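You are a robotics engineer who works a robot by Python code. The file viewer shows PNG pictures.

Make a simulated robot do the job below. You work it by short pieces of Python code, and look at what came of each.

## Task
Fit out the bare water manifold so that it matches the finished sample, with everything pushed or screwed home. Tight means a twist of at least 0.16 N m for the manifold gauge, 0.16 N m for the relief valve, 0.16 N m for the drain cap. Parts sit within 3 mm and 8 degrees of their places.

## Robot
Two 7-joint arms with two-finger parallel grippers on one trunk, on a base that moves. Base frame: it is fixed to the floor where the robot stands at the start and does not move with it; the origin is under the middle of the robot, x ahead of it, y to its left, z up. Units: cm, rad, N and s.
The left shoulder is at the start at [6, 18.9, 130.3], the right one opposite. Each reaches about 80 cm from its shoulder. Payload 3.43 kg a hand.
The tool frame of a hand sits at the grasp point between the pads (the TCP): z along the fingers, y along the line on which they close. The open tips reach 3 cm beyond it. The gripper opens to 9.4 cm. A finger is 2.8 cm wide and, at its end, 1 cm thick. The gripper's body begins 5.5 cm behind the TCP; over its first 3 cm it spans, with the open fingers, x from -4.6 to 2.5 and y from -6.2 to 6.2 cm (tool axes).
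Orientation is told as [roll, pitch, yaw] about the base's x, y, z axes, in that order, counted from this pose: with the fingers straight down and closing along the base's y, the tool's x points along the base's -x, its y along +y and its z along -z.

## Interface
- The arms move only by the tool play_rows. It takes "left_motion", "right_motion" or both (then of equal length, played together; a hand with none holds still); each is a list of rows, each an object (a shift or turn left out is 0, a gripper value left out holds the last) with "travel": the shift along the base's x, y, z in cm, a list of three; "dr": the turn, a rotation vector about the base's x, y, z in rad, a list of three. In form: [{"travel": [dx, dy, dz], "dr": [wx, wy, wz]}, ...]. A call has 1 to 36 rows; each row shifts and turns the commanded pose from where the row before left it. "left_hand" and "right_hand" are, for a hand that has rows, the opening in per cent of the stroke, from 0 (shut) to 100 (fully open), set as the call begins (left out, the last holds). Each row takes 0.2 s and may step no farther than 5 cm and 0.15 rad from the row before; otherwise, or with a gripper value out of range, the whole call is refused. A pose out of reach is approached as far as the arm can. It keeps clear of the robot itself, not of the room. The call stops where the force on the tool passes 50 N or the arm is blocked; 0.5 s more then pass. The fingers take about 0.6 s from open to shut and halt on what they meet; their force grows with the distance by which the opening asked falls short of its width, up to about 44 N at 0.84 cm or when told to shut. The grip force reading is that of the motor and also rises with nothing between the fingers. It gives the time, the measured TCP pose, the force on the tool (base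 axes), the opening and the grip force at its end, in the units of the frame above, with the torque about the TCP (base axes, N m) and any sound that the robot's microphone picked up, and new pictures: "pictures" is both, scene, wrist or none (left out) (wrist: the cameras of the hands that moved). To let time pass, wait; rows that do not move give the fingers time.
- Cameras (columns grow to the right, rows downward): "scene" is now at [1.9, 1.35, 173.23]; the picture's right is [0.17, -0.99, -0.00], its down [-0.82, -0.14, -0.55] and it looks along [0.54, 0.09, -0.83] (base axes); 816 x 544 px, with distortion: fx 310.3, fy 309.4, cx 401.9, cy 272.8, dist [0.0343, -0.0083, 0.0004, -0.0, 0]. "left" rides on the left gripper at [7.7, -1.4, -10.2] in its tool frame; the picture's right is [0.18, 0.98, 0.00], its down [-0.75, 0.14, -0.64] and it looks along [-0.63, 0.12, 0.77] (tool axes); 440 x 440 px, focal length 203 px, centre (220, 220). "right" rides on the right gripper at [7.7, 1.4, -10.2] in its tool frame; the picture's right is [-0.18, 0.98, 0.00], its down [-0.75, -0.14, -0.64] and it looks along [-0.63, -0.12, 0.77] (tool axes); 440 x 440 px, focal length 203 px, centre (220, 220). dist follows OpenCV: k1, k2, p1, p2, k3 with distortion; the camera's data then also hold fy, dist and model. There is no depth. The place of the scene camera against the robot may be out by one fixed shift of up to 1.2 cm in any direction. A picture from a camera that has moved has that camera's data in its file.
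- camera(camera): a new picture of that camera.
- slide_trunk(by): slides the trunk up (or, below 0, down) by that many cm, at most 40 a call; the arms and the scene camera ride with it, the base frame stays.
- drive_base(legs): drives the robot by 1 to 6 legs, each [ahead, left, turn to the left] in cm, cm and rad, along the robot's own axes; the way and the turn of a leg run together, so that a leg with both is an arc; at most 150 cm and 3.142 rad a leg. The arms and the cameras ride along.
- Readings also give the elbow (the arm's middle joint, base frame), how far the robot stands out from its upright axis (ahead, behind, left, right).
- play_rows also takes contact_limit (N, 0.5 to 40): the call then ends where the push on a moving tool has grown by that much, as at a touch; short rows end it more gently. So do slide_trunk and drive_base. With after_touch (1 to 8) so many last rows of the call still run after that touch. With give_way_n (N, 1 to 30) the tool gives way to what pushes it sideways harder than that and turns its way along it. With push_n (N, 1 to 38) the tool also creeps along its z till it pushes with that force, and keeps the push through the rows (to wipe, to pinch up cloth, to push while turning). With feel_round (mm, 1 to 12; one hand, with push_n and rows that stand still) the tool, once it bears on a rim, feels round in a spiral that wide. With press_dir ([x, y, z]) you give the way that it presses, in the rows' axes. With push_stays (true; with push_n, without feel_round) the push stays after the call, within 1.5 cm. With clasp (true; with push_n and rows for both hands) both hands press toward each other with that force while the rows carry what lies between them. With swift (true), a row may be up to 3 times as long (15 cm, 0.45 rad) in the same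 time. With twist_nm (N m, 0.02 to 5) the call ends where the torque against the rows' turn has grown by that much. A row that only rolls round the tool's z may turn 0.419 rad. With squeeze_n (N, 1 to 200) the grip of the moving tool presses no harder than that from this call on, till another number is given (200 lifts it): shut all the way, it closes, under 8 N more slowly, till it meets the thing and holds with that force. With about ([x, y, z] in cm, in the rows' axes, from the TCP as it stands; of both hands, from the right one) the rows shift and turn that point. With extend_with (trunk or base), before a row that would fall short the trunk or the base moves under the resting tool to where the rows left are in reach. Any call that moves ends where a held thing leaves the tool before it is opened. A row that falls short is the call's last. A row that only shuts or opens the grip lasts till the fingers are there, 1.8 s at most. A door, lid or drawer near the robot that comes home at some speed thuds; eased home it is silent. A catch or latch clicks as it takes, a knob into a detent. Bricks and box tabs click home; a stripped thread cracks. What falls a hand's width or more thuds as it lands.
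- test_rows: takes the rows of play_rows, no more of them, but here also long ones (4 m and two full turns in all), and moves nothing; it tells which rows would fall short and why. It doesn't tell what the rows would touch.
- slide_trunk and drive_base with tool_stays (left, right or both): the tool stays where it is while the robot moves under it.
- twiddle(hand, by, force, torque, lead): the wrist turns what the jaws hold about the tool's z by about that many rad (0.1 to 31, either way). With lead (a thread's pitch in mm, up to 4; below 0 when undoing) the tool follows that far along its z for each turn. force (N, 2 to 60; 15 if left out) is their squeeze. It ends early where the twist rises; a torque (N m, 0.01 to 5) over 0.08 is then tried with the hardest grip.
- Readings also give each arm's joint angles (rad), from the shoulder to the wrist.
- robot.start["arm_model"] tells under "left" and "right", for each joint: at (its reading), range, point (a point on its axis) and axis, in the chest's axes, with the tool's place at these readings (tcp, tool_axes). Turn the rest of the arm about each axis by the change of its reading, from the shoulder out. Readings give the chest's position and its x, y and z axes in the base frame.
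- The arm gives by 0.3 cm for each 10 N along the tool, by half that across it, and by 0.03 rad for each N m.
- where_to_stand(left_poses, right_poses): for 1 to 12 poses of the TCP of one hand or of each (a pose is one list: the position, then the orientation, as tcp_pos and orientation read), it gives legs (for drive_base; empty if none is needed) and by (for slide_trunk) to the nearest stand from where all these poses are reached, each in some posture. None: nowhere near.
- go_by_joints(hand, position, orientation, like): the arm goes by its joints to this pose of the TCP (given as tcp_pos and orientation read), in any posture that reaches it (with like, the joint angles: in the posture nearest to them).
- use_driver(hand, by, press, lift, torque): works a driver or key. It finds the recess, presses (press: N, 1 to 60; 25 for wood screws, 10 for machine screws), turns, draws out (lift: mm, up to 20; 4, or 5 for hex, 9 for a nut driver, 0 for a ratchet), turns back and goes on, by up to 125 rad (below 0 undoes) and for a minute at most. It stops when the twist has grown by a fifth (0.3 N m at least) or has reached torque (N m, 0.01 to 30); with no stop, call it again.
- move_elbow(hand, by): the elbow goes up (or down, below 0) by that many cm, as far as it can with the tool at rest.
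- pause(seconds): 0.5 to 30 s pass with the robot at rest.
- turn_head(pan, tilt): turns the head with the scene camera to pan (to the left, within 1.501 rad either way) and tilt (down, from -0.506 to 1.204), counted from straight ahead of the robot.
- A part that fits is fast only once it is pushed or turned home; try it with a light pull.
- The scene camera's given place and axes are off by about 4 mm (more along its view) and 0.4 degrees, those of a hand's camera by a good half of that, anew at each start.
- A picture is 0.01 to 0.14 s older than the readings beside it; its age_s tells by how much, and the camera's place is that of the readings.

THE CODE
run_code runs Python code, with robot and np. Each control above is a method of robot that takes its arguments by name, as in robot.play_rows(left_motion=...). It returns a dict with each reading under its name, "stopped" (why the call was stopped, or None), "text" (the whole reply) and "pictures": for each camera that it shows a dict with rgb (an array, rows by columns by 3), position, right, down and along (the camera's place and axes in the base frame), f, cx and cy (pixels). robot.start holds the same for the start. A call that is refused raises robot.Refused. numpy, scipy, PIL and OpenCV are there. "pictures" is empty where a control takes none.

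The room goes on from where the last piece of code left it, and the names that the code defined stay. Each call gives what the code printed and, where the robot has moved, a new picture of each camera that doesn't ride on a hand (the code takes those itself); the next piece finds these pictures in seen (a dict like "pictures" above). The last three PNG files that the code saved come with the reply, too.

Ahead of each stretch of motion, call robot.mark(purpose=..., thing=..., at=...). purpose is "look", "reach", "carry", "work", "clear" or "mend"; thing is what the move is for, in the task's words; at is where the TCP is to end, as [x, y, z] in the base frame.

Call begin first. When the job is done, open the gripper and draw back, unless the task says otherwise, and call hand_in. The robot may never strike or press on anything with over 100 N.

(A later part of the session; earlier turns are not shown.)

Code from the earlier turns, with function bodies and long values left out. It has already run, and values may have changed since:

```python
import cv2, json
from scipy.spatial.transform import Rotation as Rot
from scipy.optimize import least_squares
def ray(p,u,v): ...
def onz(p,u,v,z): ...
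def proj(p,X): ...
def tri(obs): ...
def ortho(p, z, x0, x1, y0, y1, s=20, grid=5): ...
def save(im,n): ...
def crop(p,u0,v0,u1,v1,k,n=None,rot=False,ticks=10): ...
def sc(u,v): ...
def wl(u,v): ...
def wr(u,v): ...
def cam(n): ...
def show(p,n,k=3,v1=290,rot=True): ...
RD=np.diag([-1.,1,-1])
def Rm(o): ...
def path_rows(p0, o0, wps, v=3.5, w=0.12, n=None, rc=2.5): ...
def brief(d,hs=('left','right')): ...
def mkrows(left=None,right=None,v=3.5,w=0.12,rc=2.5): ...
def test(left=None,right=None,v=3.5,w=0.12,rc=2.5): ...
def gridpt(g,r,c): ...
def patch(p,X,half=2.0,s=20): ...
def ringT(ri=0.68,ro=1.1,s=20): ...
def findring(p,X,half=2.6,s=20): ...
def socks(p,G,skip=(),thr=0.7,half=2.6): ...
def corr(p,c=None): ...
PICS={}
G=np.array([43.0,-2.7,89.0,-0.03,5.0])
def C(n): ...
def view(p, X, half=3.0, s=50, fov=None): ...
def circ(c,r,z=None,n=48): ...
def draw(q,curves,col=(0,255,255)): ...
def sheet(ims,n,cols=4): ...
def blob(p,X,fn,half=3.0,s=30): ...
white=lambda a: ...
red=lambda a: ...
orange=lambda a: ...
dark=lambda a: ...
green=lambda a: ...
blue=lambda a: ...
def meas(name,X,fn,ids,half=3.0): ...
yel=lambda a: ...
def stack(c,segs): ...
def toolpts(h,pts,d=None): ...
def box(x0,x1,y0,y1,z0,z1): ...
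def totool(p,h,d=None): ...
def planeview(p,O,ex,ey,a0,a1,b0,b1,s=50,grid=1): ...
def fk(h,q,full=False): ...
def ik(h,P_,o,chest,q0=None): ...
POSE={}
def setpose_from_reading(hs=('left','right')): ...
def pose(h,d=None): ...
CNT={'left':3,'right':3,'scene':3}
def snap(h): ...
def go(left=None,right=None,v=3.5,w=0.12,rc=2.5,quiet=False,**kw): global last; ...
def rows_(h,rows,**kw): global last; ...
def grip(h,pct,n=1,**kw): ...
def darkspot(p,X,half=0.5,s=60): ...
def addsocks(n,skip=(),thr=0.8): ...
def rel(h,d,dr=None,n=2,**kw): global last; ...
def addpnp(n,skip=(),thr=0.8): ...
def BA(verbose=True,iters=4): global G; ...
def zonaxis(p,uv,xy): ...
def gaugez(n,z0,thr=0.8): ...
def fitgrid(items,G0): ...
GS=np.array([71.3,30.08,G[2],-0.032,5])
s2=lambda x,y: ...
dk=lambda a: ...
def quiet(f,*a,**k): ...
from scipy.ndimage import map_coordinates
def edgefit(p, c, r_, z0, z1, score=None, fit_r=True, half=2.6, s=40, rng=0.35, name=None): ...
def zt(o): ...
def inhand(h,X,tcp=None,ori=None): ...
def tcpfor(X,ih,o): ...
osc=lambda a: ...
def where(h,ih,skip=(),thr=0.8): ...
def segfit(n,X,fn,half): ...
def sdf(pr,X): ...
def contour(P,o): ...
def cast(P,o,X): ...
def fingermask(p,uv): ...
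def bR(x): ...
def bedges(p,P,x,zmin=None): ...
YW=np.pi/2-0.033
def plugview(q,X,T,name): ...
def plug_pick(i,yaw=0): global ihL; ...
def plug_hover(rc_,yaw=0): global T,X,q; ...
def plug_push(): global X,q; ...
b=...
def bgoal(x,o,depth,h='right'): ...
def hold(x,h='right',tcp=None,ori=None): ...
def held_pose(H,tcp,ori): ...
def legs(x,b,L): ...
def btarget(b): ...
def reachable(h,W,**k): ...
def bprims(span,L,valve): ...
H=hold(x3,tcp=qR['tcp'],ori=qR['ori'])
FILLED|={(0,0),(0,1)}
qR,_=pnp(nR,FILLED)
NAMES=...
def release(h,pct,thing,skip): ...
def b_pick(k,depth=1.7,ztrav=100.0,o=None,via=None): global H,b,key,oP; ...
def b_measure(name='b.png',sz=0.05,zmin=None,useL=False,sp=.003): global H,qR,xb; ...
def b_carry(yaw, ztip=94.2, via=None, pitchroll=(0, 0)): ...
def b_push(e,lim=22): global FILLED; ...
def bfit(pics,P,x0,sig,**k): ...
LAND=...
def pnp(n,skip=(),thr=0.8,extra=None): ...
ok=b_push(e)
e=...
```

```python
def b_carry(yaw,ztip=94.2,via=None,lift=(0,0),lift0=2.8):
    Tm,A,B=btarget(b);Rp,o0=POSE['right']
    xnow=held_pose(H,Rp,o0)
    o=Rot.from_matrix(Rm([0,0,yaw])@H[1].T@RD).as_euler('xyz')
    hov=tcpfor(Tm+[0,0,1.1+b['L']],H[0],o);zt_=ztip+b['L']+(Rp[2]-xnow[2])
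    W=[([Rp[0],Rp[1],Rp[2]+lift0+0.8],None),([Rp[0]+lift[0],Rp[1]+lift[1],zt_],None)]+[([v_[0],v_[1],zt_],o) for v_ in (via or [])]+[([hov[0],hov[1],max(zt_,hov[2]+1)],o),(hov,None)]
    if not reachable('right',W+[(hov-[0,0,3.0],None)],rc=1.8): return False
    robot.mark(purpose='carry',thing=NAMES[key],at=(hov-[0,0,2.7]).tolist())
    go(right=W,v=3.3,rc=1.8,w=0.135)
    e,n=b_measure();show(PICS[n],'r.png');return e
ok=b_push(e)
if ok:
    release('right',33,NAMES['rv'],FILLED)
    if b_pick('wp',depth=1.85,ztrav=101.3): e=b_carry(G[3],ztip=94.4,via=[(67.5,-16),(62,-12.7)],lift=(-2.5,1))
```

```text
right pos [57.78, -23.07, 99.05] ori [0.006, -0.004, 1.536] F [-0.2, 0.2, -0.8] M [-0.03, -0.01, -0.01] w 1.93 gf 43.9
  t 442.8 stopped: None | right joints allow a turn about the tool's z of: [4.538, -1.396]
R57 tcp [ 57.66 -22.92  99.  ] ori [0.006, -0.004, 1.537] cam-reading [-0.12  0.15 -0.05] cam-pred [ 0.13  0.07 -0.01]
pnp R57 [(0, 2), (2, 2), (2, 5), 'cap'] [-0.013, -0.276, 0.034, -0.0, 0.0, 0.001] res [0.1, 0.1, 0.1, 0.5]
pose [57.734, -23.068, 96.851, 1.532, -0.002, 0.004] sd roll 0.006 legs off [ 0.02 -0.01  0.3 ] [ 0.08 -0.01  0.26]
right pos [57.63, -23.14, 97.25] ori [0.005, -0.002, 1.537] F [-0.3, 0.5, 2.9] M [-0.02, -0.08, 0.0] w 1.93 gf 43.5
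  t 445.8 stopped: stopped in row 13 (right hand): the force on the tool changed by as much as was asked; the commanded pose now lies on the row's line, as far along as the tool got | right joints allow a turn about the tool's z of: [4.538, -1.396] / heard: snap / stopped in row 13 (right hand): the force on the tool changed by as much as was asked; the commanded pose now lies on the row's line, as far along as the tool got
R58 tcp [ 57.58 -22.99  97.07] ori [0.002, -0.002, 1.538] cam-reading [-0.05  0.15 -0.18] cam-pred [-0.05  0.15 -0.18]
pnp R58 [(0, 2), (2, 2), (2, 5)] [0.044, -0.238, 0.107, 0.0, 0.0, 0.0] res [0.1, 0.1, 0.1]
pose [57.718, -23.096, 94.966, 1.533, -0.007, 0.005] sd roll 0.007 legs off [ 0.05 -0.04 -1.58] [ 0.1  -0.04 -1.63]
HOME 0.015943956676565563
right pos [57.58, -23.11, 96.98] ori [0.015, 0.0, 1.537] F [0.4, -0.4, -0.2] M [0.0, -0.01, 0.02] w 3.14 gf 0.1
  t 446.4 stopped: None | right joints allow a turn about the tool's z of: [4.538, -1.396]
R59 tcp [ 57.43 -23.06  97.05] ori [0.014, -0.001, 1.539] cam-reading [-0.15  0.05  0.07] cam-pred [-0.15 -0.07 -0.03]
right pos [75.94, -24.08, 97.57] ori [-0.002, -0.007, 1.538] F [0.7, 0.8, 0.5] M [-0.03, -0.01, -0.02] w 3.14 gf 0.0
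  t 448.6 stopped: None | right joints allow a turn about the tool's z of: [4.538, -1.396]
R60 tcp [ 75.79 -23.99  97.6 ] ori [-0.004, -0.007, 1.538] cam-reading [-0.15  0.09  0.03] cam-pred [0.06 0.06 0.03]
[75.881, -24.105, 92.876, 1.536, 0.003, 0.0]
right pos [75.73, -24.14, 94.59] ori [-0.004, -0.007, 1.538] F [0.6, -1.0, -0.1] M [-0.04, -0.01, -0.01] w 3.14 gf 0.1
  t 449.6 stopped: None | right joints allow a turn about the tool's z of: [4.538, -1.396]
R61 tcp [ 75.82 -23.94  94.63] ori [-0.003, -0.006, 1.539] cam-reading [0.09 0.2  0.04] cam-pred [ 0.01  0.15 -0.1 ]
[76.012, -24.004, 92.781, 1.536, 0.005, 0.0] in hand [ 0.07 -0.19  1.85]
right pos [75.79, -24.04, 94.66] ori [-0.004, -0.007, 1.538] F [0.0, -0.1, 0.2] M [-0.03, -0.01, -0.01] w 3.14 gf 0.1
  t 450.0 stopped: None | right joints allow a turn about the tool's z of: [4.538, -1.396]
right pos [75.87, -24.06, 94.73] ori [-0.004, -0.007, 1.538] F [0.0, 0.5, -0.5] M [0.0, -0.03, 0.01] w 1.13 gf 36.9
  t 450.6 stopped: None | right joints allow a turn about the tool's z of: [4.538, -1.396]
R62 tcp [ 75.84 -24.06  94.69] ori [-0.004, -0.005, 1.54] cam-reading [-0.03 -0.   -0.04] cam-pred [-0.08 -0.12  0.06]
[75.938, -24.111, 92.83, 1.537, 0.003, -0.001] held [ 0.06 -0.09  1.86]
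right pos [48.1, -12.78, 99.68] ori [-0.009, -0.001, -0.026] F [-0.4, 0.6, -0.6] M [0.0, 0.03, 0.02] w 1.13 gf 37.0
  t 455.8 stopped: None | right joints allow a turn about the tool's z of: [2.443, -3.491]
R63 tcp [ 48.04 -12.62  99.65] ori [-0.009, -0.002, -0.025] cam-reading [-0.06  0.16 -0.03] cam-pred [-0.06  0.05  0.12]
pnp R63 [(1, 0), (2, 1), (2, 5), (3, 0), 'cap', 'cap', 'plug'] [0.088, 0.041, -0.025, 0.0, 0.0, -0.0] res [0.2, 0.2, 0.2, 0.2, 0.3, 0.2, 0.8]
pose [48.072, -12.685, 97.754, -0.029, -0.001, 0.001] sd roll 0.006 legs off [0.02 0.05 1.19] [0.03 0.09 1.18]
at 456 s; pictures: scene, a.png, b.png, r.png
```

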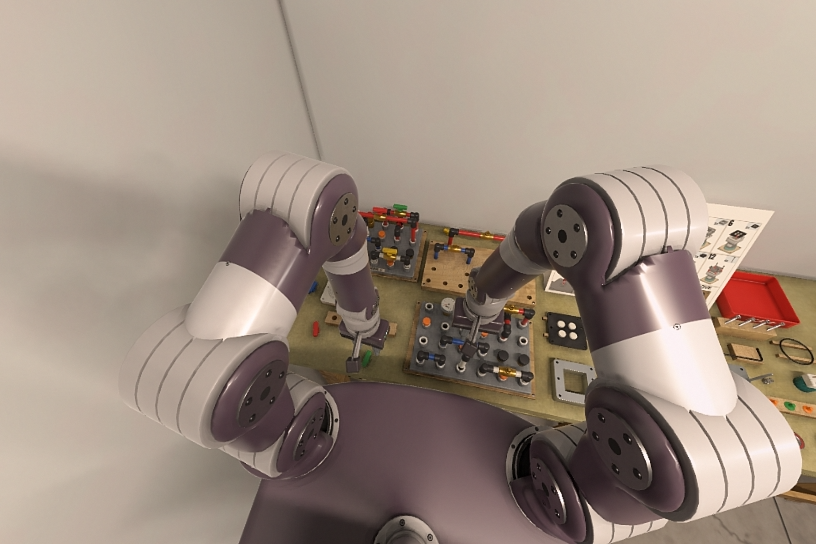

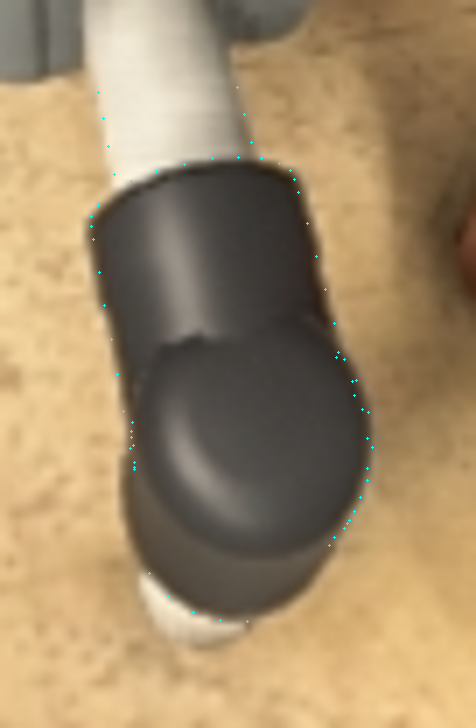

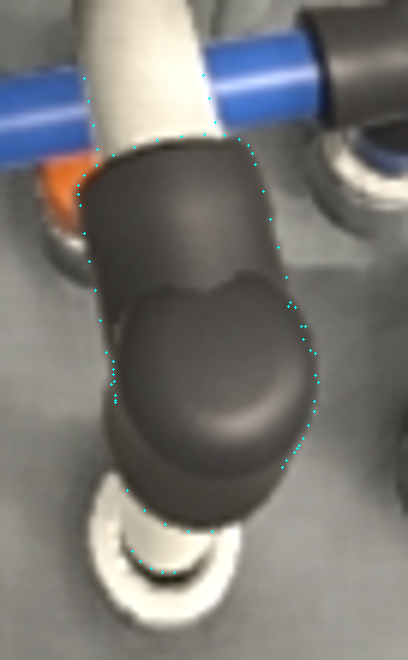

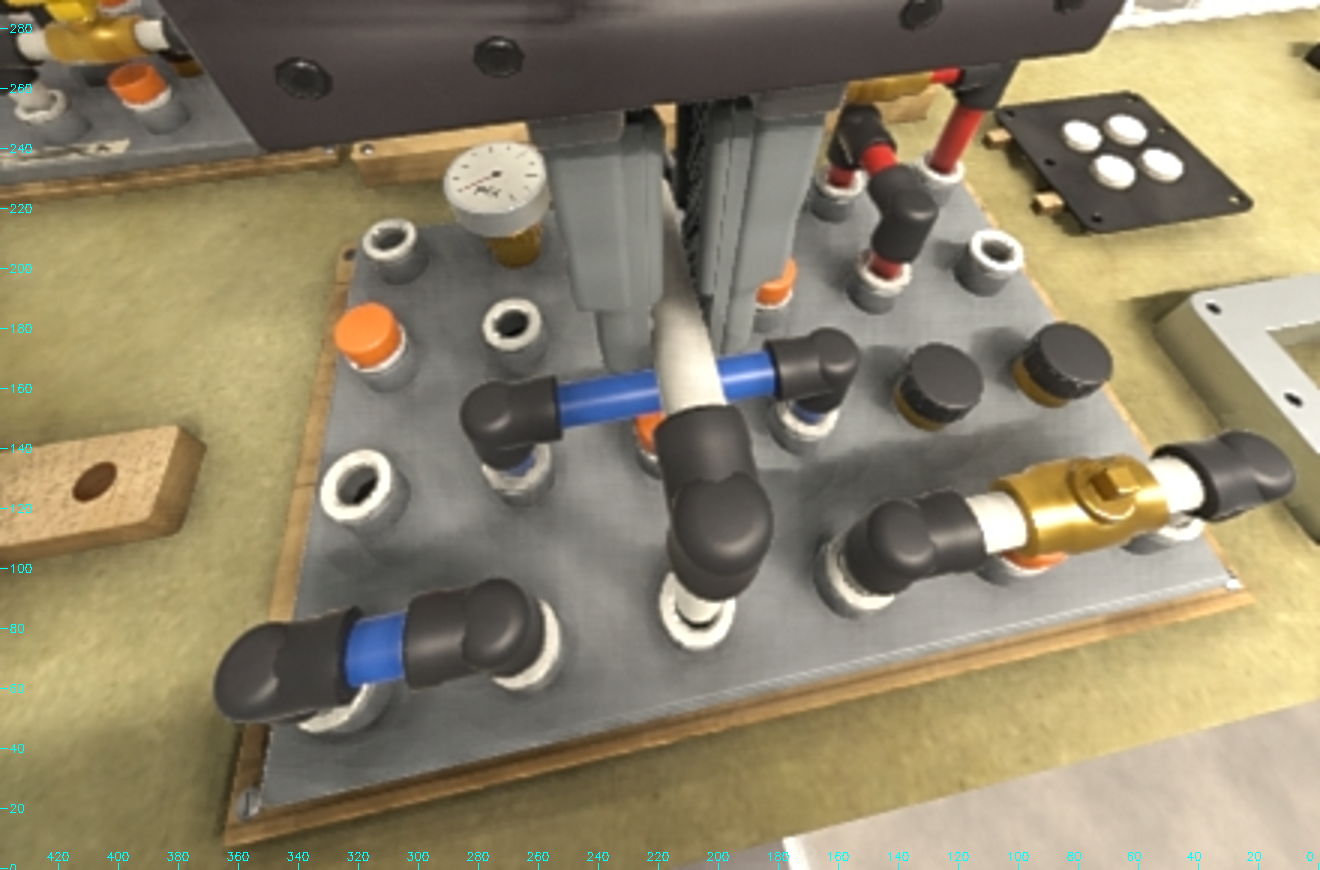

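```python
ok=b_push(e)
if ok:
    release('right',31,NAMES['wp'],FILLED)
    if b_pick('bv',depth=1.8,ztrav=100.6,o=[-0.08,0,YW]): e=b_carry(G[3],ztip=93.8,via=[(66,-3.5),(60,-3)],lift=(-2.5,0.5))
```

```text
right pos [48.05, -12.68, 98.73] ori [-0.009, -0.001, -0.026] F [0.7, 0.6, -0.8] M [0.01, 0.01, -0.03] w 1.13 gf 36.6
  t 456.6 stopped: None | right joints allow a turn about the tool's z of: [2.443, -3.491]
R64 tcp [ 48.18 -12.56  98.63] ori [-0.01, -0.0, -0.025] cam-reading [ 0.13  0.12 -0.1 ] cam-pred [ 0.17  0.11 -0.19]
pnp R64 [(1, 0), (2, 1), (2, 5), (3, 0), 'cap', 'cap', 'plug'] [-0.01, -0.006, 0.053, 0.0, -0.0, -0.001] res [0.0, 0.3, 0.1, 0.1, 0.3, 0.3, 0.8]
pose [48.128, -12.691, 96.793, -0.03, -0.003, 0.002] sd roll 0.006 legs off [0.07 0.03 0.23] [0.08 0.07 0.21]
right pos [47.96, -12.73, 96.98] ori [-0.011, -0.004, -0.025] F [-2.2, -0.5, 4.2] M [-0.01, -0.01, 0.01] w 1.13 gf 36.9
  t 459.5 stopped: stopped in row 12 (right hand): the force on the tool changed by as much as was asked; the commanded pose now lies on the row's line, as far along as the tool got | right joints allow a turn about the tool's z of: [2.443, -3.491] / heard: snap / stopped in row 12 (right hand): the force on the tool changed by as much as was asked; the commanded pose now lies on the row's line, as far along as the tool got
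R65 tcp [ 47.99 -12.75  97.02] ori [-0.013, -0.006, -0.026] cam-reading [ 0.03 -0.02  0.04] cam-pred [ 0.03 -0.02  0.04]
pnp R65 [(1, 0), (2, 1), (2, 5), (3, 0), 'cap', 'cap', 'plug'] [0.069, 0.153, -0.059, 0.0, 0.0, -0.0] res [0.2, 0.2, 0.2, 0.1, 0.3, 0.3, 0.9]
pose [48.024, -12.724, 95.028, -0.03, -0.006, -0.003] sd roll 0.007 legs off [ 0.01 -0.02 -1.56] [ 0.01  0.02 -1.53]
HOME 0.07803047660451057
right pos [48.06, -12.88, 96.97] ori [-0.011, -0.004, -0.025] F [-0.5, -0.2, -0.2] M [-0.03, 0.03, -0.02] w 2.89 gf 0.1
  t 460.5 stopped: None | right joints allow a turn about the tool's z of: [2.443, -4.189]
R66 tcp [ 48.05 -12.66  96.96] ori [-0.012, -0.005, -0.025] cam-reading [-0.01  0.22 -0.01] cam-pred [ 0.06  0.09 -0.05]
right pos [75.8, -8.24, 97.46] ori [-0.072, -0.002, 1.534] F [0.6, -0.1, 0.1] M [-0.01, -0.02, 0.0] w 2.89 gf 0.1
  t 464.4 stopped: None | right joints allow a turn about the tool's z of: [4.189, -1.745]
R67 tcp [75.76 -8.1  97.59] ori [-0.073, -0.002, 1.535] cam-reading [-0.04  0.14  0.13] cam-pred [-0.15  0.04  0.09]
[76.41, -7.962, 92.929, 1.536, -0.006, 0.0]
right pos [76.16, -8.07, 94.85] ori [-0.073, -0.001, 1.533] F [-0.2, 0.1, -0.6] M [0.0, 0.02, -0.02] w 2.89 gf 0.1
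  t 465.4 stopped: None | right joints allow a turn about the tool's z of: [4.189, -1.745]
R68 tcp [75.95 -7.87 94.78] ori [-0.074, -0.001, 1.534] cam-reading [-0.21  0.2  -0.07] cam-pred [-0.21  0.11  0.06]
[76.257, -7.897, 92.844, 1.539, -0.009, 0.001] in hand [ 0.02 -0.16  1.95]
right pos [76.18, -8.05, 94.83] ori [-0.073, -0.001, 1.533] F [-0.1, -0.1, 0.1] M [0.03, 0.0, -0.01] w 1.95 gf 44.3
  t 465.9 stopped: None | right joints allow a turn about the tool's z of: [4.189, -1.745]
R69 tcp [75.97 -7.84 94.76] ori [-0.073, -0.0, 1.534] cam-reading [-0.21  0.21 -0.07] cam-pred [ 0.02  0.03 -0.01]
[76.215, -7.891, 92.833, 1.537, -0.009, 0.001] held [ 0.04 -0.1   1.94]
right pos [53.64, -3.0, 99.46] ori [-0.068, 0.006, -0.036] F [-0.2, -0.3, -0.2] M [0.01, 0.04, -0.02] w 1.95 gf 44.3
  t 471.1 stopped: None | right joints allow a turn about the tool's z of: [2.269, -3.665]
R70 tcp [53.58 -2.75 99.53] ori [-0.069, 0.005, -0.035] cam-reading [-0.06  0.25  0.07] cam-pred [ 0.16 -0.03 -0.07]
pnp R70 [(2, 1)] [0.176, -0.029, 0.016, -0.0, -0.0, 0.0] res [0.0]
pose [53.7, -3.01, 97.617, -0.036, -0.005, 0.006] sd roll 0.005 legs off [ 0.28 -0.09  1.08] [ 0.29 -0.11  1.02]
at 471 s; pictures: scene, a.png, b.png, r.png
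```

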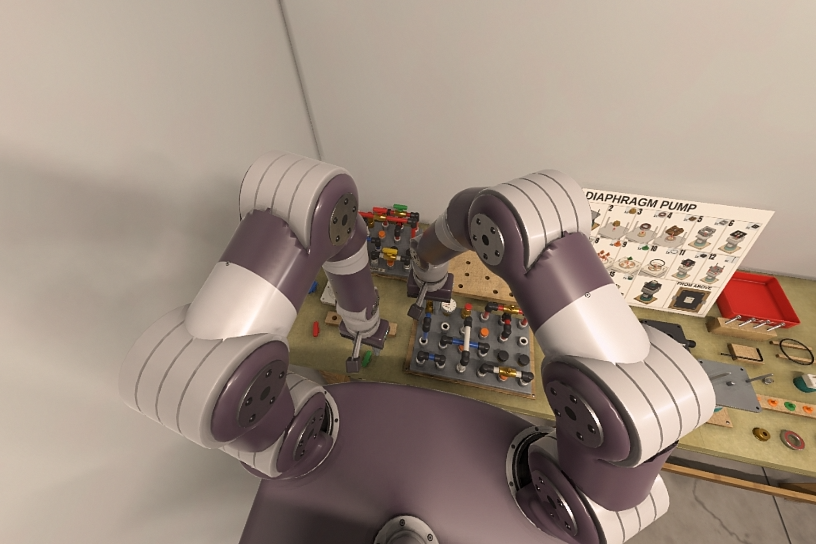

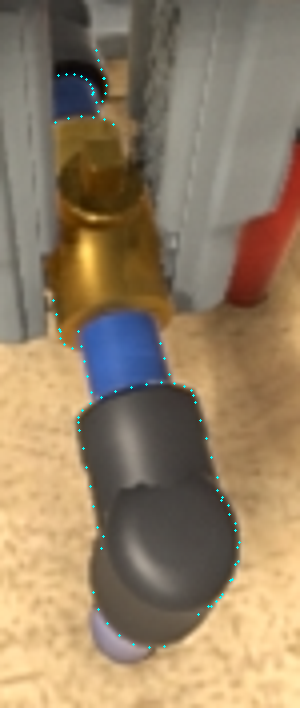

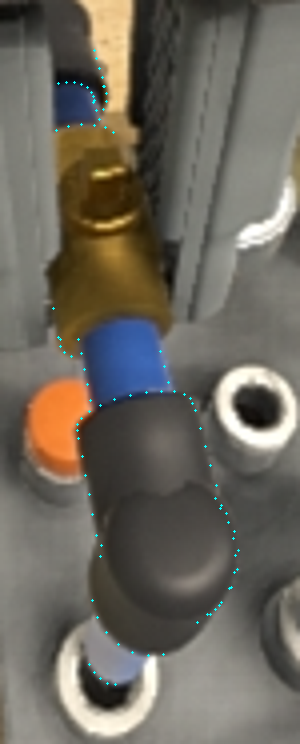

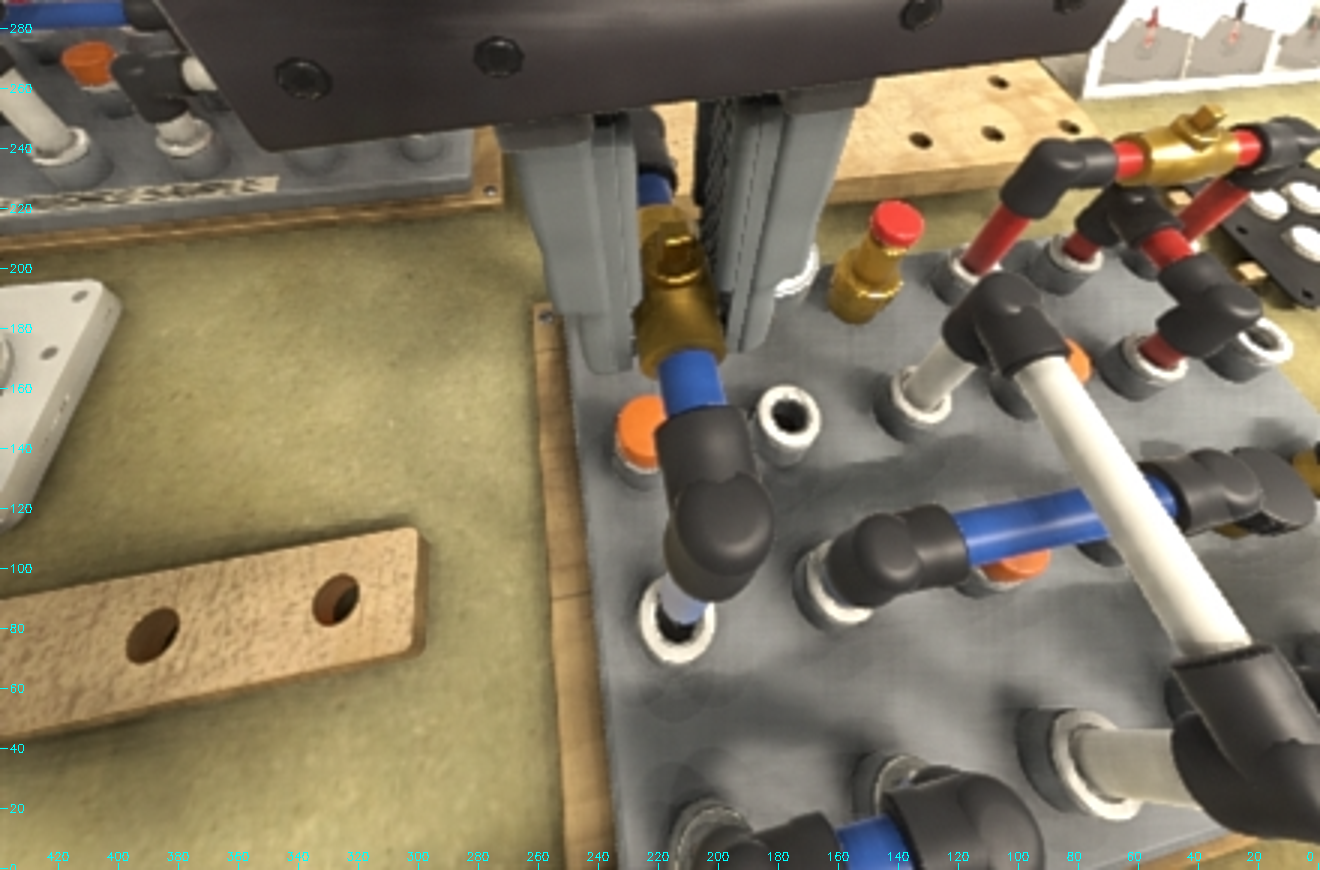

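```python
def ringarc(p,rc_,d0=np.zeros(3)):
    c=gridpt(G,*rc_)+d0;s=40;im=cv2.GaussianBlur(patch(p,c,1.8,s).astype(np.float32).min(2),(0,0),1.2);x=np.array([0,0,1.1])
    for it in range(3):
        t=np.linspace(0,2*np.pi,48,endpoint=False);rr=np.arange(0.75,1.45,0.0125);E=[]
        for a in t:
            v=map_coordinates(im,[72-(x[0]+rr*np.cos(a))*s,72-(x[1]+rr*np.sin(a))*s],order=1);g=v[:-8]-v[8:];k=g.argmax()
            if g[k]>12 and v[max(k-4,0)]>0.8*im.max(): E.append([x[0]+rr[k+4]*np.cos(a),x[1]+rr[k+4]*np.sin(a)])
        if len(E)<18: return None
        E=np.array(E);sol=least_squares(lambda y:np.r_[np.linalg.norm(E-y[:2],axis=1)-y[2],(y[2]-1.12)*1.0],x,loss='cauchy',f_scale=0.02);x=sol.x
    return c+[x[0],x[1],0],x[2],len(E),float(np.median(np.abs(sol.fun)))
def b_measure(name='b.png',sz=0.05,zmin=None,useL=False,sp=.003):
    global H,xb,qR
    n=snap('right');qR,d=quiet(pnp,n,FILLED|set(b['to']));ex=[]
    for rc_ in b['to']:
        X_=gridpt(G,*rc_);dv=X_-qR['position'];uv=proj(qR,X_)
        if np.hypot(*dv[:2])<0.45*abs(dv[2]) and 15<uv[1]<235:
            a=ringarc(qR,rc_)
            if a and a[3]<0.025 and abs(a[1]-1.12)<0.06: print('rim',rc_,a[0]-X_,np.round(a[1:],3));ex+=[(X_,proj(qR,a[0]))]*2
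    qR,_=pnp(n,FILLED|set(b['to']),extra=ex);x0=held_pose(H,qR['tcp'],qR['ori']);pics=[qR]
    if useL: pics.append(pnp(snap('left'),FILLED|set(b['to']))[0])
    xb,sd=bfit(pics,b['P'],x0,[.08,.08,sz,.003,.02,sp],name=name,zmin=zmin);H=hold(xb,tcp=qR['tcp'],ori=qR['ori'])
    Tm,A,B=btarget(b);lg=legs(xb,b,b['L'])
    if np.linalg.norm(lg[0]-A)>np.linalg.norm(lg[0]-B): A,B=B,A
    print('pose',np.round(xb,3).tolist(),'legs off',lg[0]-A,lg[1]-B);return Tm-lg.mean(0),n
e,n=b_measure()
ok=b_push(e)
```

```text
R71 tcp [53.58 -2.75 99.53] ori [-0.069, 0.005, -0.035] cam-reading [-0.06  0.25  0.07] cam-pred [0. 0. 0.]
pnp R71 [(2, 1)] [0.176, -0.029, 0.016, -0.0, -0.0, 0.0] res [0.0]
pose [53.702, -3.017, 97.614, -0.038, -0.005, 0.005] legs off [ 0.29 -0.09  1.07] [ 0.29 -0.13  1.02]
right pos [53.57, -2.92, 98.88] ori [-0.068, 0.004, -0.036] F [0.0, 0.2, -0.3] M [0.0, 0.01, 0.03] w 1.95 gf 43.9
  t 471.9 stopped: None | right joints allow a turn about the tool's z of: [2.269, -3.665]
R72 tcp [53.53 -2.71 98.82] ori [-0.069, 0.004, -0.037] cam-reading [-0.04  0.21 -0.06] cam-pred [ 0.18 -0.04 -0.02]
pnp R72 [(2, 1)] [0.052, -0.041, 0.009, -0.0, -0.0, 0.0] res [0.0]
pose [53.529, -2.997, 96.898, -0.04, -0.006, 0.004] legs off [ 0.12 -0.06  0.35] [ 0.12 -0.13  0.31]
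right pos [53.37, -2.85, 96.83] ori [-0.065, -0.001, -0.033] F [0.4, -0.9, 2.4] M [0.03, 0.01, -0.02] w 1.95 gf 43.4
  t 474.9 stopped: stopped in row 13 (right hand): the force on the tool changed by as much as was asked; the commanded pose now lies on the row's line, as far along as the tool got | right joints allow a turn about the tool's z of: [2.269, -3.665] / heard: snap / stopped in row 13 (right hand): the force on the tool changed by as much as was asked; the commanded pose now lies on the row's line, as far along as the tool got
R73 tcp [53.34 -2.66 96.86] ori [-0.068, 0.0, -0.033] cam-reading [-0.03  0.19  0.03] cam-pred [-0.03  0.19  0.03]
pnp R73 [(2, 1)] [0.095, -0.025, 0.012, -0.0, -0.0, 0.0] res [0.0]
pose [53.388, -2.931, 94.937, -0.036, -0.004, 0.004] legs off [-0.01 -0.   -1.62] [-0.01 -0.03 -1.65]
HOME -0.012944904662916201
at 475 s; pictures: scene, b.png, c.png
```

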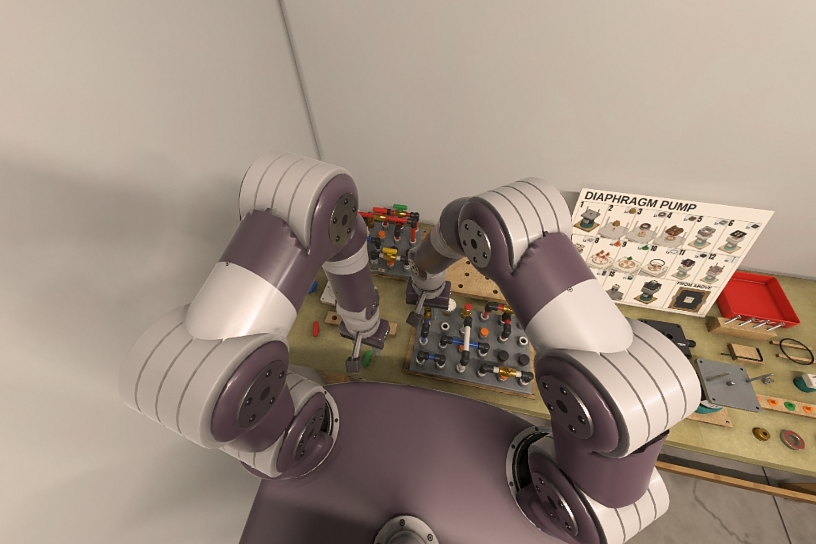

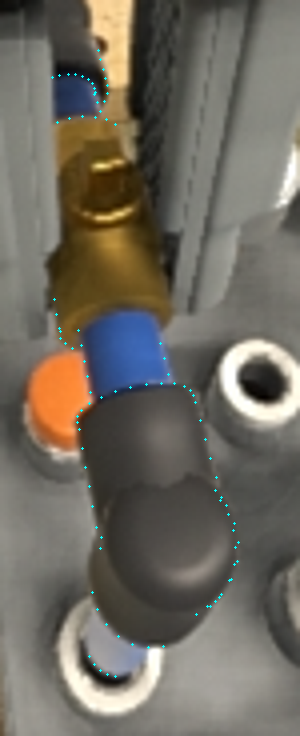

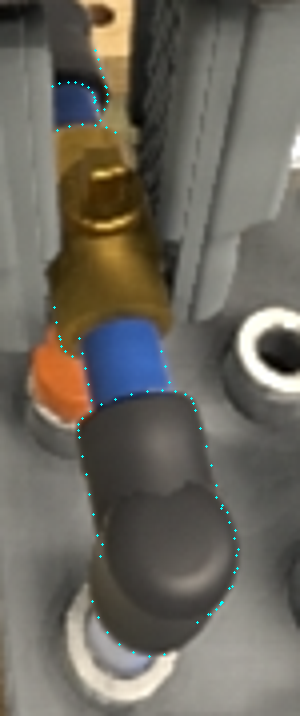

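```python
release('right',33,NAMES['bv'],FILLED)
okp=b_pick('rl',depth=1.8,ztrav=101.5,o=[-0.18,0,YW])
n='R'+str(CNT['right']-1);show(PICS[n],'r.png');print(okp)
```

```text
right pos [53.27, -2.81, 96.87] ori [-0.069, 0.0, -0.033] F [0.3, 0.6, -0.3] M [0.01, -0.01, 0.0] w 3.13 gf 0.1
  t 475.5 stopped: None | right joints allow a turn about the tool's z of: [2.269, -3.665]
R74 tcp [53.39 -2.55 96.75] ori [-0.068, 0.001, -0.032] cam-reading [ 0.12  0.26 -0.12] cam-pred [ 0.04  0.11 -0.1 ]
right pos [79.55, -16.87, 100.28] ori [-0.176, -0.005, 1.535] F [-1.0, 0.8, 0.2] M [-0.01, 0.02, 0.01] w 3.13 gf 0.1
  t 479.3 stopped: None | right joints allow a turn about the tool's z of: [4.363, -1.571]
R75 tcp [ 79.45 -16.65 100.15] ori [-0.178, -0.003, 1.535] cam-reading [-0.1   0.22 -0.13] cam-pred [-0.12  0.07  0.17]
[80.459, -16.541, 95.353, 1.539, 0.001, 0.001]
right pos [80.05, -16.91, 97.01] ori [-0.177, -0.005, 1.533] F [0.5, -0.1, -0.3] M [-0.04, -0.01, 0.01] w 3.13 gf 0.1
  t 480.4 stopped: None | right joints allow a turn about the tool's z of: [4.363, -1.571]
R76 tcp [ 80.06 -16.69  97.04] ori [-0.175, -0.005, 1.533] cam-reading [0.01 0.22 0.03] cam-pred [ 0.01 -0.14 -0.07]
[80.53, -16.6, 95.333, 1.537, 0.005, 0.001] in hand [-0.1  -0.16  1.76]
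right pos [80.05, -16.92, 97.03] ori [-0.174, -0.004, 1.534] F [0.0, -0.2, 2.0] M [0.03, -0.02, 0.11] w 1.93 gf 44.4
  t 480.9 stopped: None | right joints allow a turn about the tool's z of: [4.363, -1.571]
R77 tcp [ 80.07 -16.53  97.01] ori [-0.175, -0.006, 1.535] cam-reading [ 0.02  0.39 -0.02] cam-pred [ 0.    0.17 -0.03]
[80.466, -16.417, 95.291, 1.533, 0.005, 0.002] held [-0.11 -0.09  1.76]
True
at 481 s; pictures: scene, a.png, r.png
```

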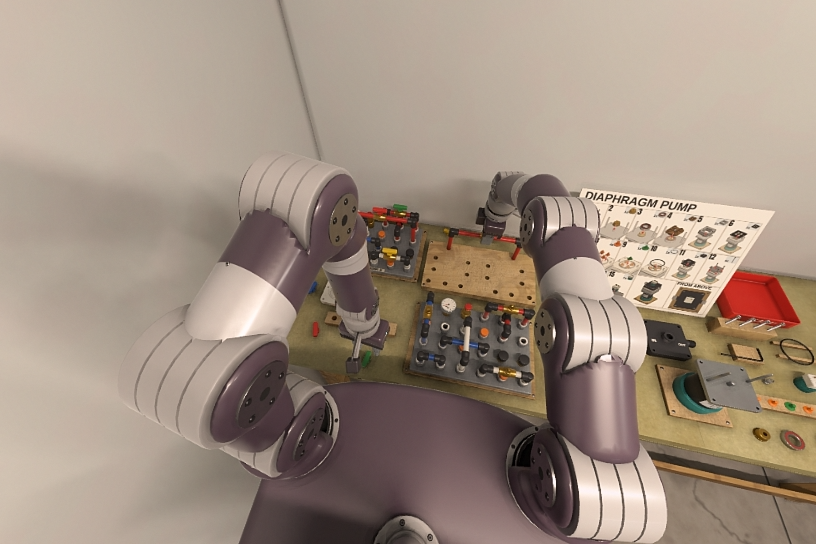

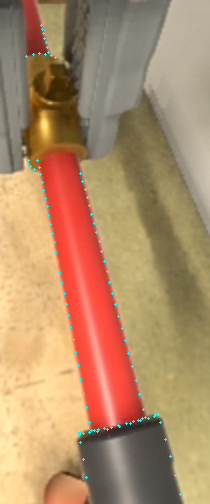

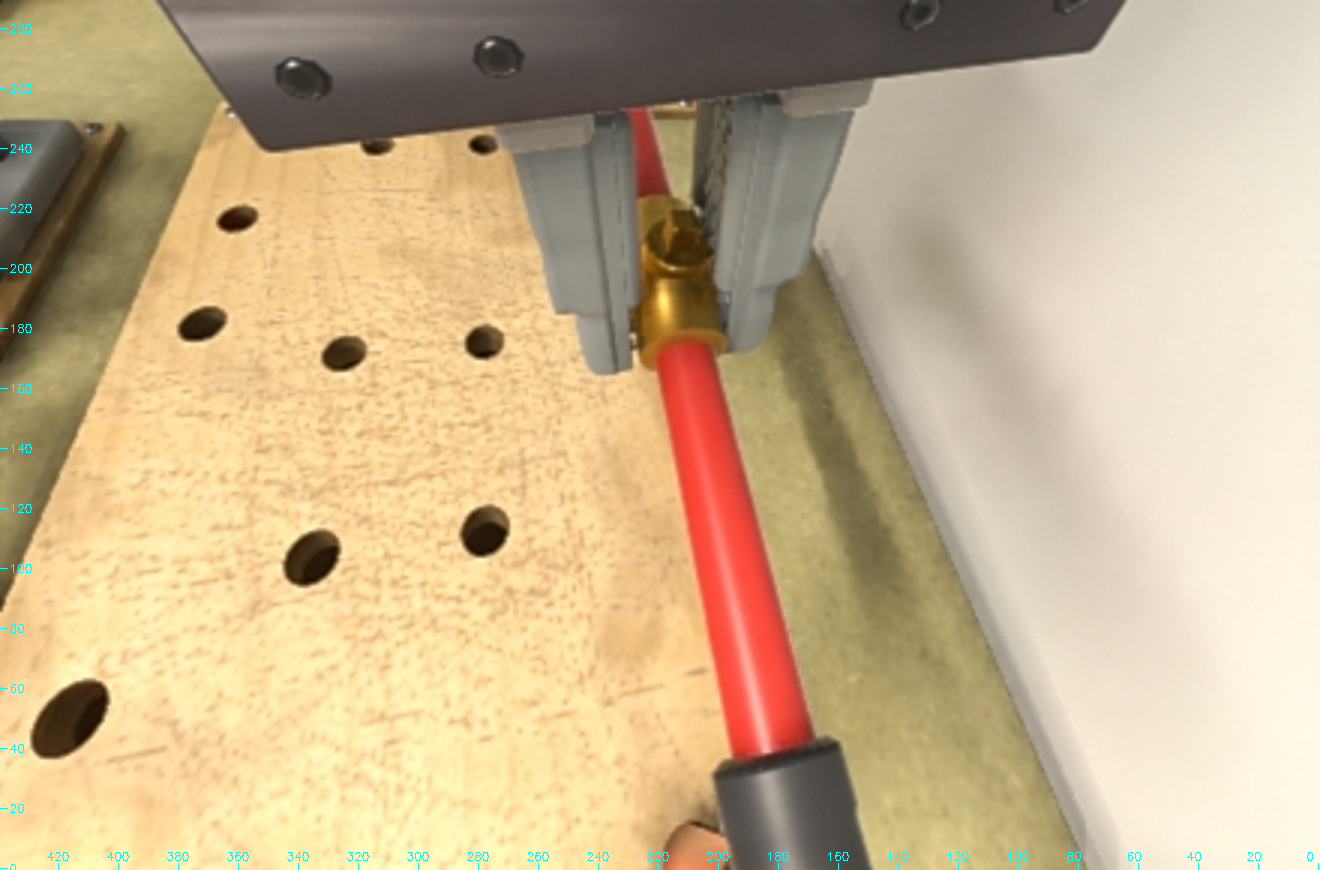

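```python
e=b_carry(np.pi/2+G[3],ztip=97.2,lift=(-5,0),lift0=2.6)
nL=snap('left');show(PICS[nL],'l.png');nS=snap('scene');crop(PICS[nS],400,270,560,400,8,'s.png')
```

```text
right pos [52.45, -18.4, 102.17] ori [-0.181, -0.007, 1.541] F [-0.2, 0.4, 0.1] M [0.0, 0.0, 0.02] w 1.93 gf 44.0
  t 484.3 stopped: None | right joints allow a turn about the tool's z of: [4.189, -3.84]
R78 tcp [ 52.44 -18.31 102.11] ori [-0.183, -0.004, 1.542] cam-reading [-0.01  0.09 -0.06] cam-pred [-0.02 -0.27  0.16]
pnp R78 ['plug'] [-0.11, -0.144, -0.017, -0.0, 0.0, 0.0] res [0.1]
pose [52.743, -18.349, 100.384, 1.538, -0.009, 0.005] legs off [-0.02 -0.48  1.31] [-0.05 -0.47  1.2 ]
L53 tcp [43.23  9.76 95.79] ori [-0.006, -0.003, -0.155] cam-reading [ 0.34 -0.02 -0.06] cam-pred [ 0.05 -0.07 -0.05]
at 484 s; pictures: scene, r.png, l.png, s.png
```

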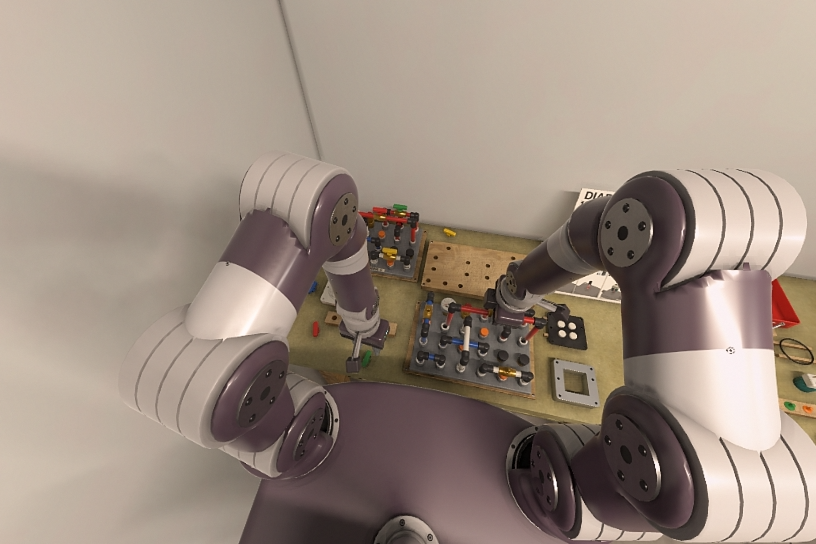

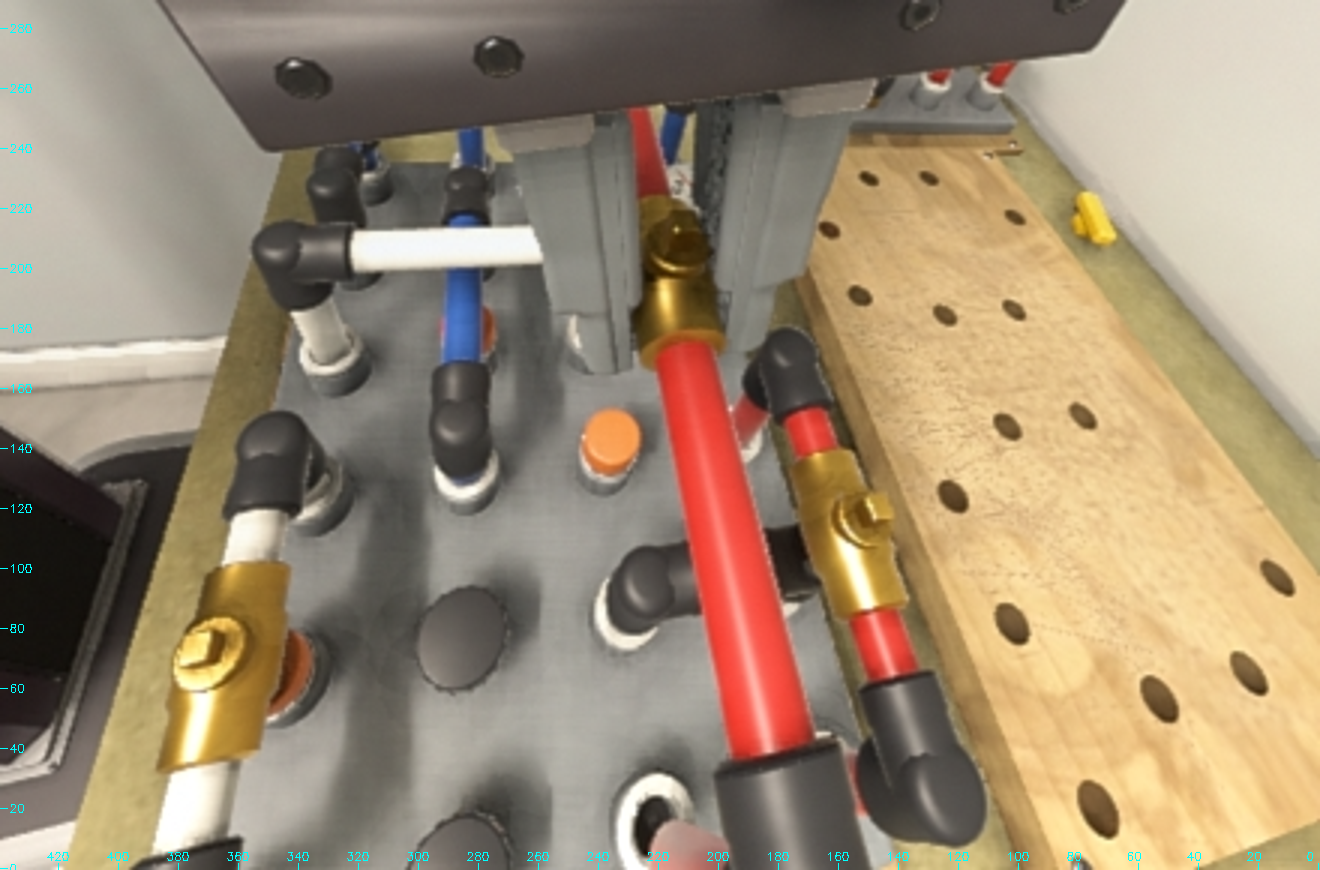

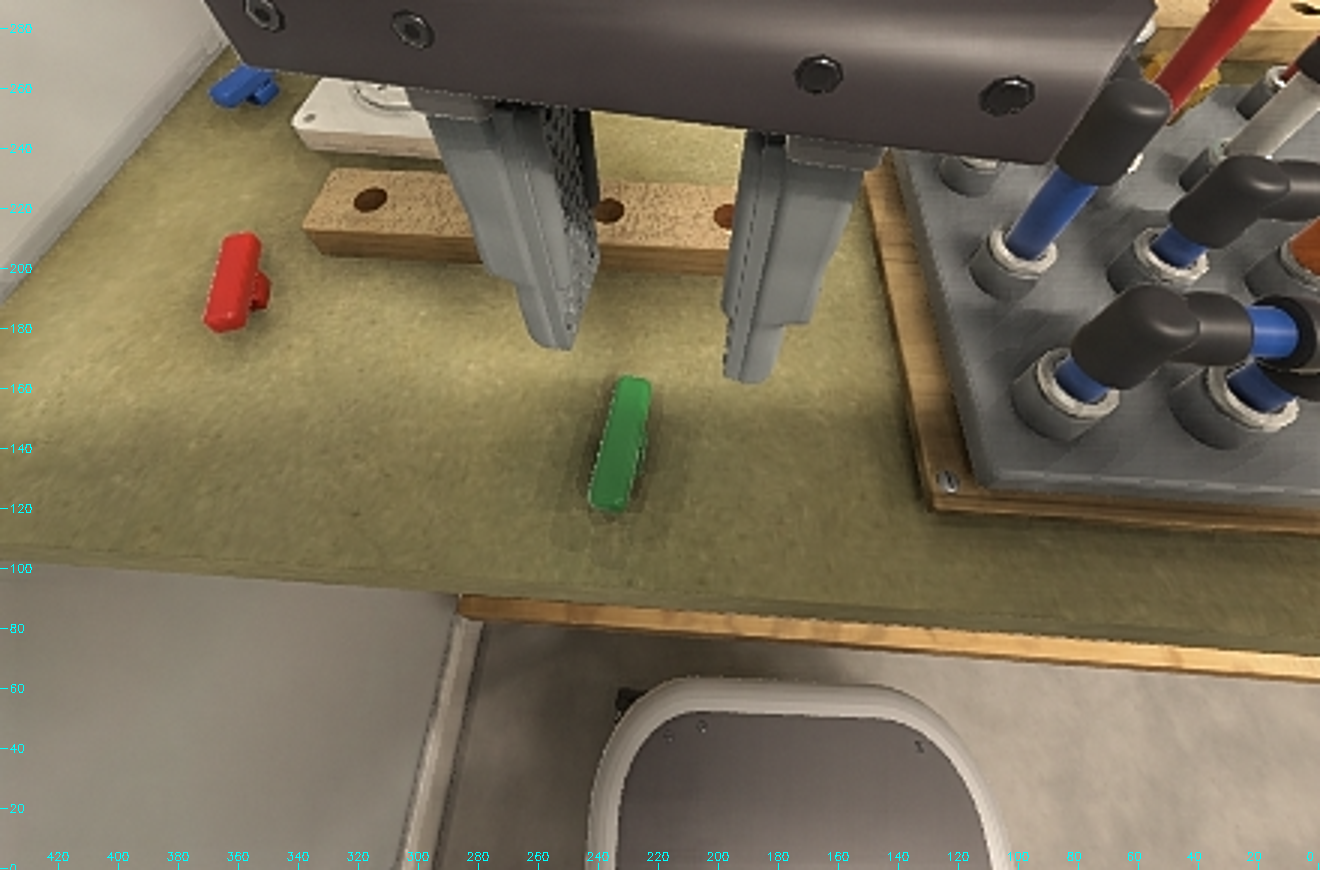

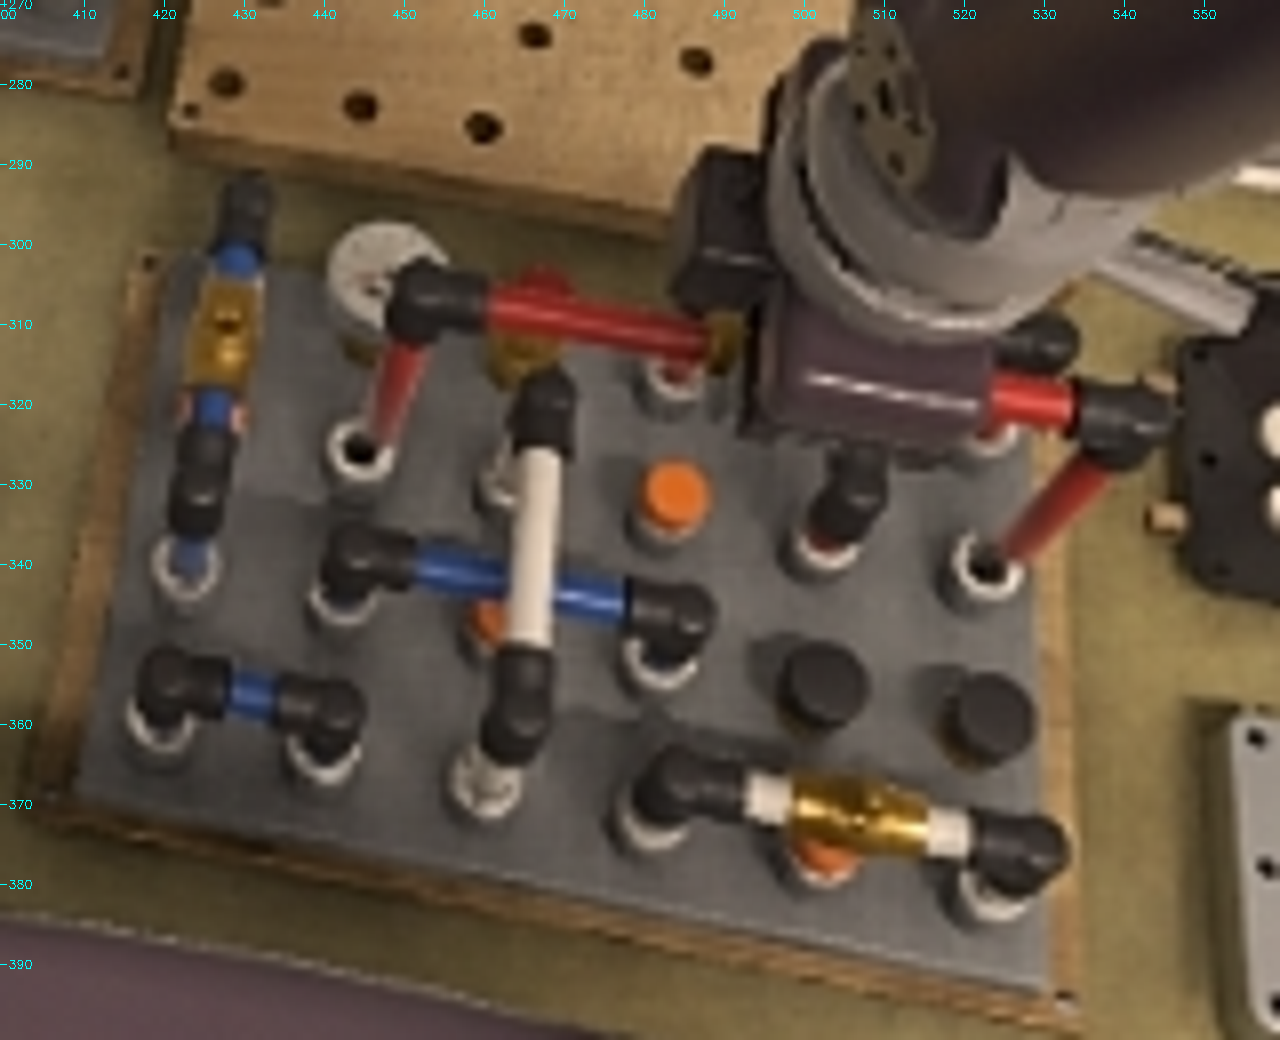

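```python
ok=b_push(e)
print(ok)
```

```text
right pos [52.46, -17.93, 101.25] ori [-0.181, -0.007, 1.54] F [0.3, -0.1, -0.2] M [-0.05, 0.02, 0.03] w 1.93 gf 44.5
  t 485.2 stopped: None | right joints allow a turn about the tool's z of: [4.189, -4.189]
R79 tcp [ 52.56 -17.83 101.2 ] ori [-0.183, -0.005, 1.541] cam-reading [ 0.1   0.1  -0.05] cam-pred [ 0.09  0.1  -0.01]
pnp R79 ['plug'] [-0.123, -0.187, -0.021, -0.0, 0.0, 0.0] res [0.1]
pose [52.85, -17.907, 99.477, 1.537, -0.012, 0.006] legs off [ 0.09 -0.04  0.41] [ 0.11 -0.04  0.29]
right pos [52.48, -17.92, 99.2] ori [-0.196, -0.006, 1.539] F [-3.5, 0.1, -1.2] M [0.01, -0.33, 0.0] w 1.93 gf 43.8
  t 488.3 stopped: stopped in row 13 (right hand): the force on the tool changed by as much as was asked; the commanded pose now lies on the row's line, as far along as the tool got | right joints allow a turn about the tool's z of: [4.189, -4.363] / heard: snap / stopped in row 13 (right hand): the force on the tool changed by as much as was asked; the commanded pose now lies on the row's line, as far along as the tool got
R80 tcp [ 52.38 -17.89  99.2 ] ori [-0.195, -0.005, 1.542] cam-reading [-0.1   0.03  0.  ] cam-pred [-0.1   0.03  0.  ]
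pnp R80 ['plug'] [0.014, -0.145, -0.013, -0.0, -0.0, -0.0] res [0.1]
pose [52.812, -17.93, 97.51, 1.537, -0.023, 0.012] legs off [ 0.17 -0.13 -1.49] [ 0.18 -0.13 -1.74]
HOME -0.039932154283206955
True
at 488 s; pictures: scene, b.png, c.png
```

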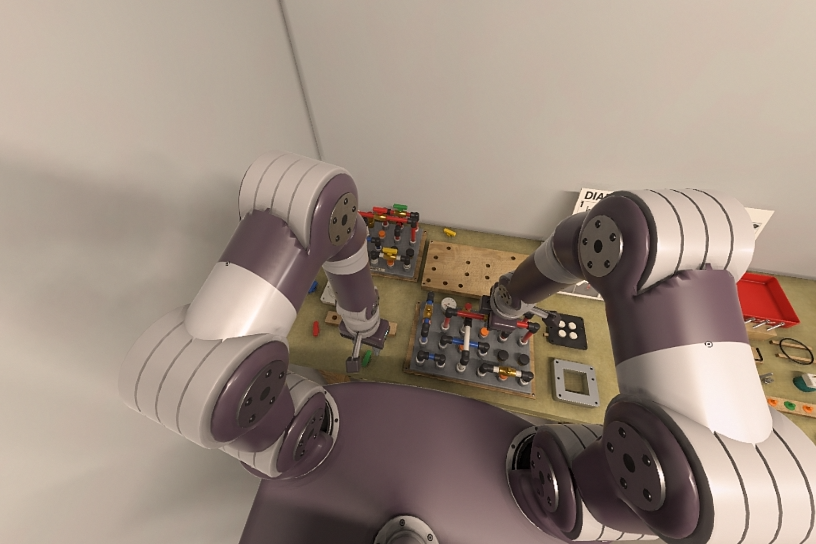

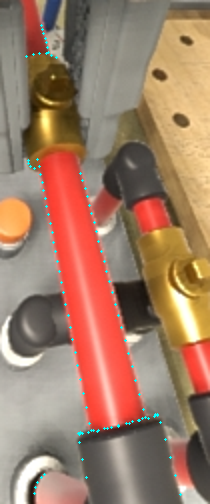

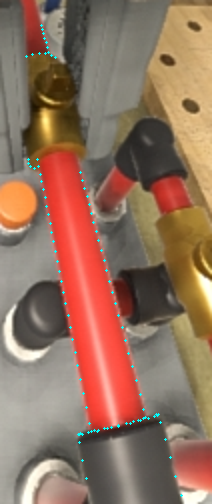

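```python
print(GS)
ims=[]
for k in ['L1','L2']:
    p=C(k)
    print(k,p['position'])
    for rc_,z in(((0,4),92.42),((2,0),94.95),((3,4),94.95),((2,3),97.55)):
        ims.append(view(p,gridpt(GS,*rc_)*[1,1,0]+[0,0,z+2],4,40)['rgb'])
sheet(ims,'a.png',4)
```

```text
[71.3  30.08 89.1  -0.03  5.  ]
L1 [ 52.33  13.08 125.58]
L2 [ 67.95  15.25 121.51]
at 488 s; pictures: a.png
```

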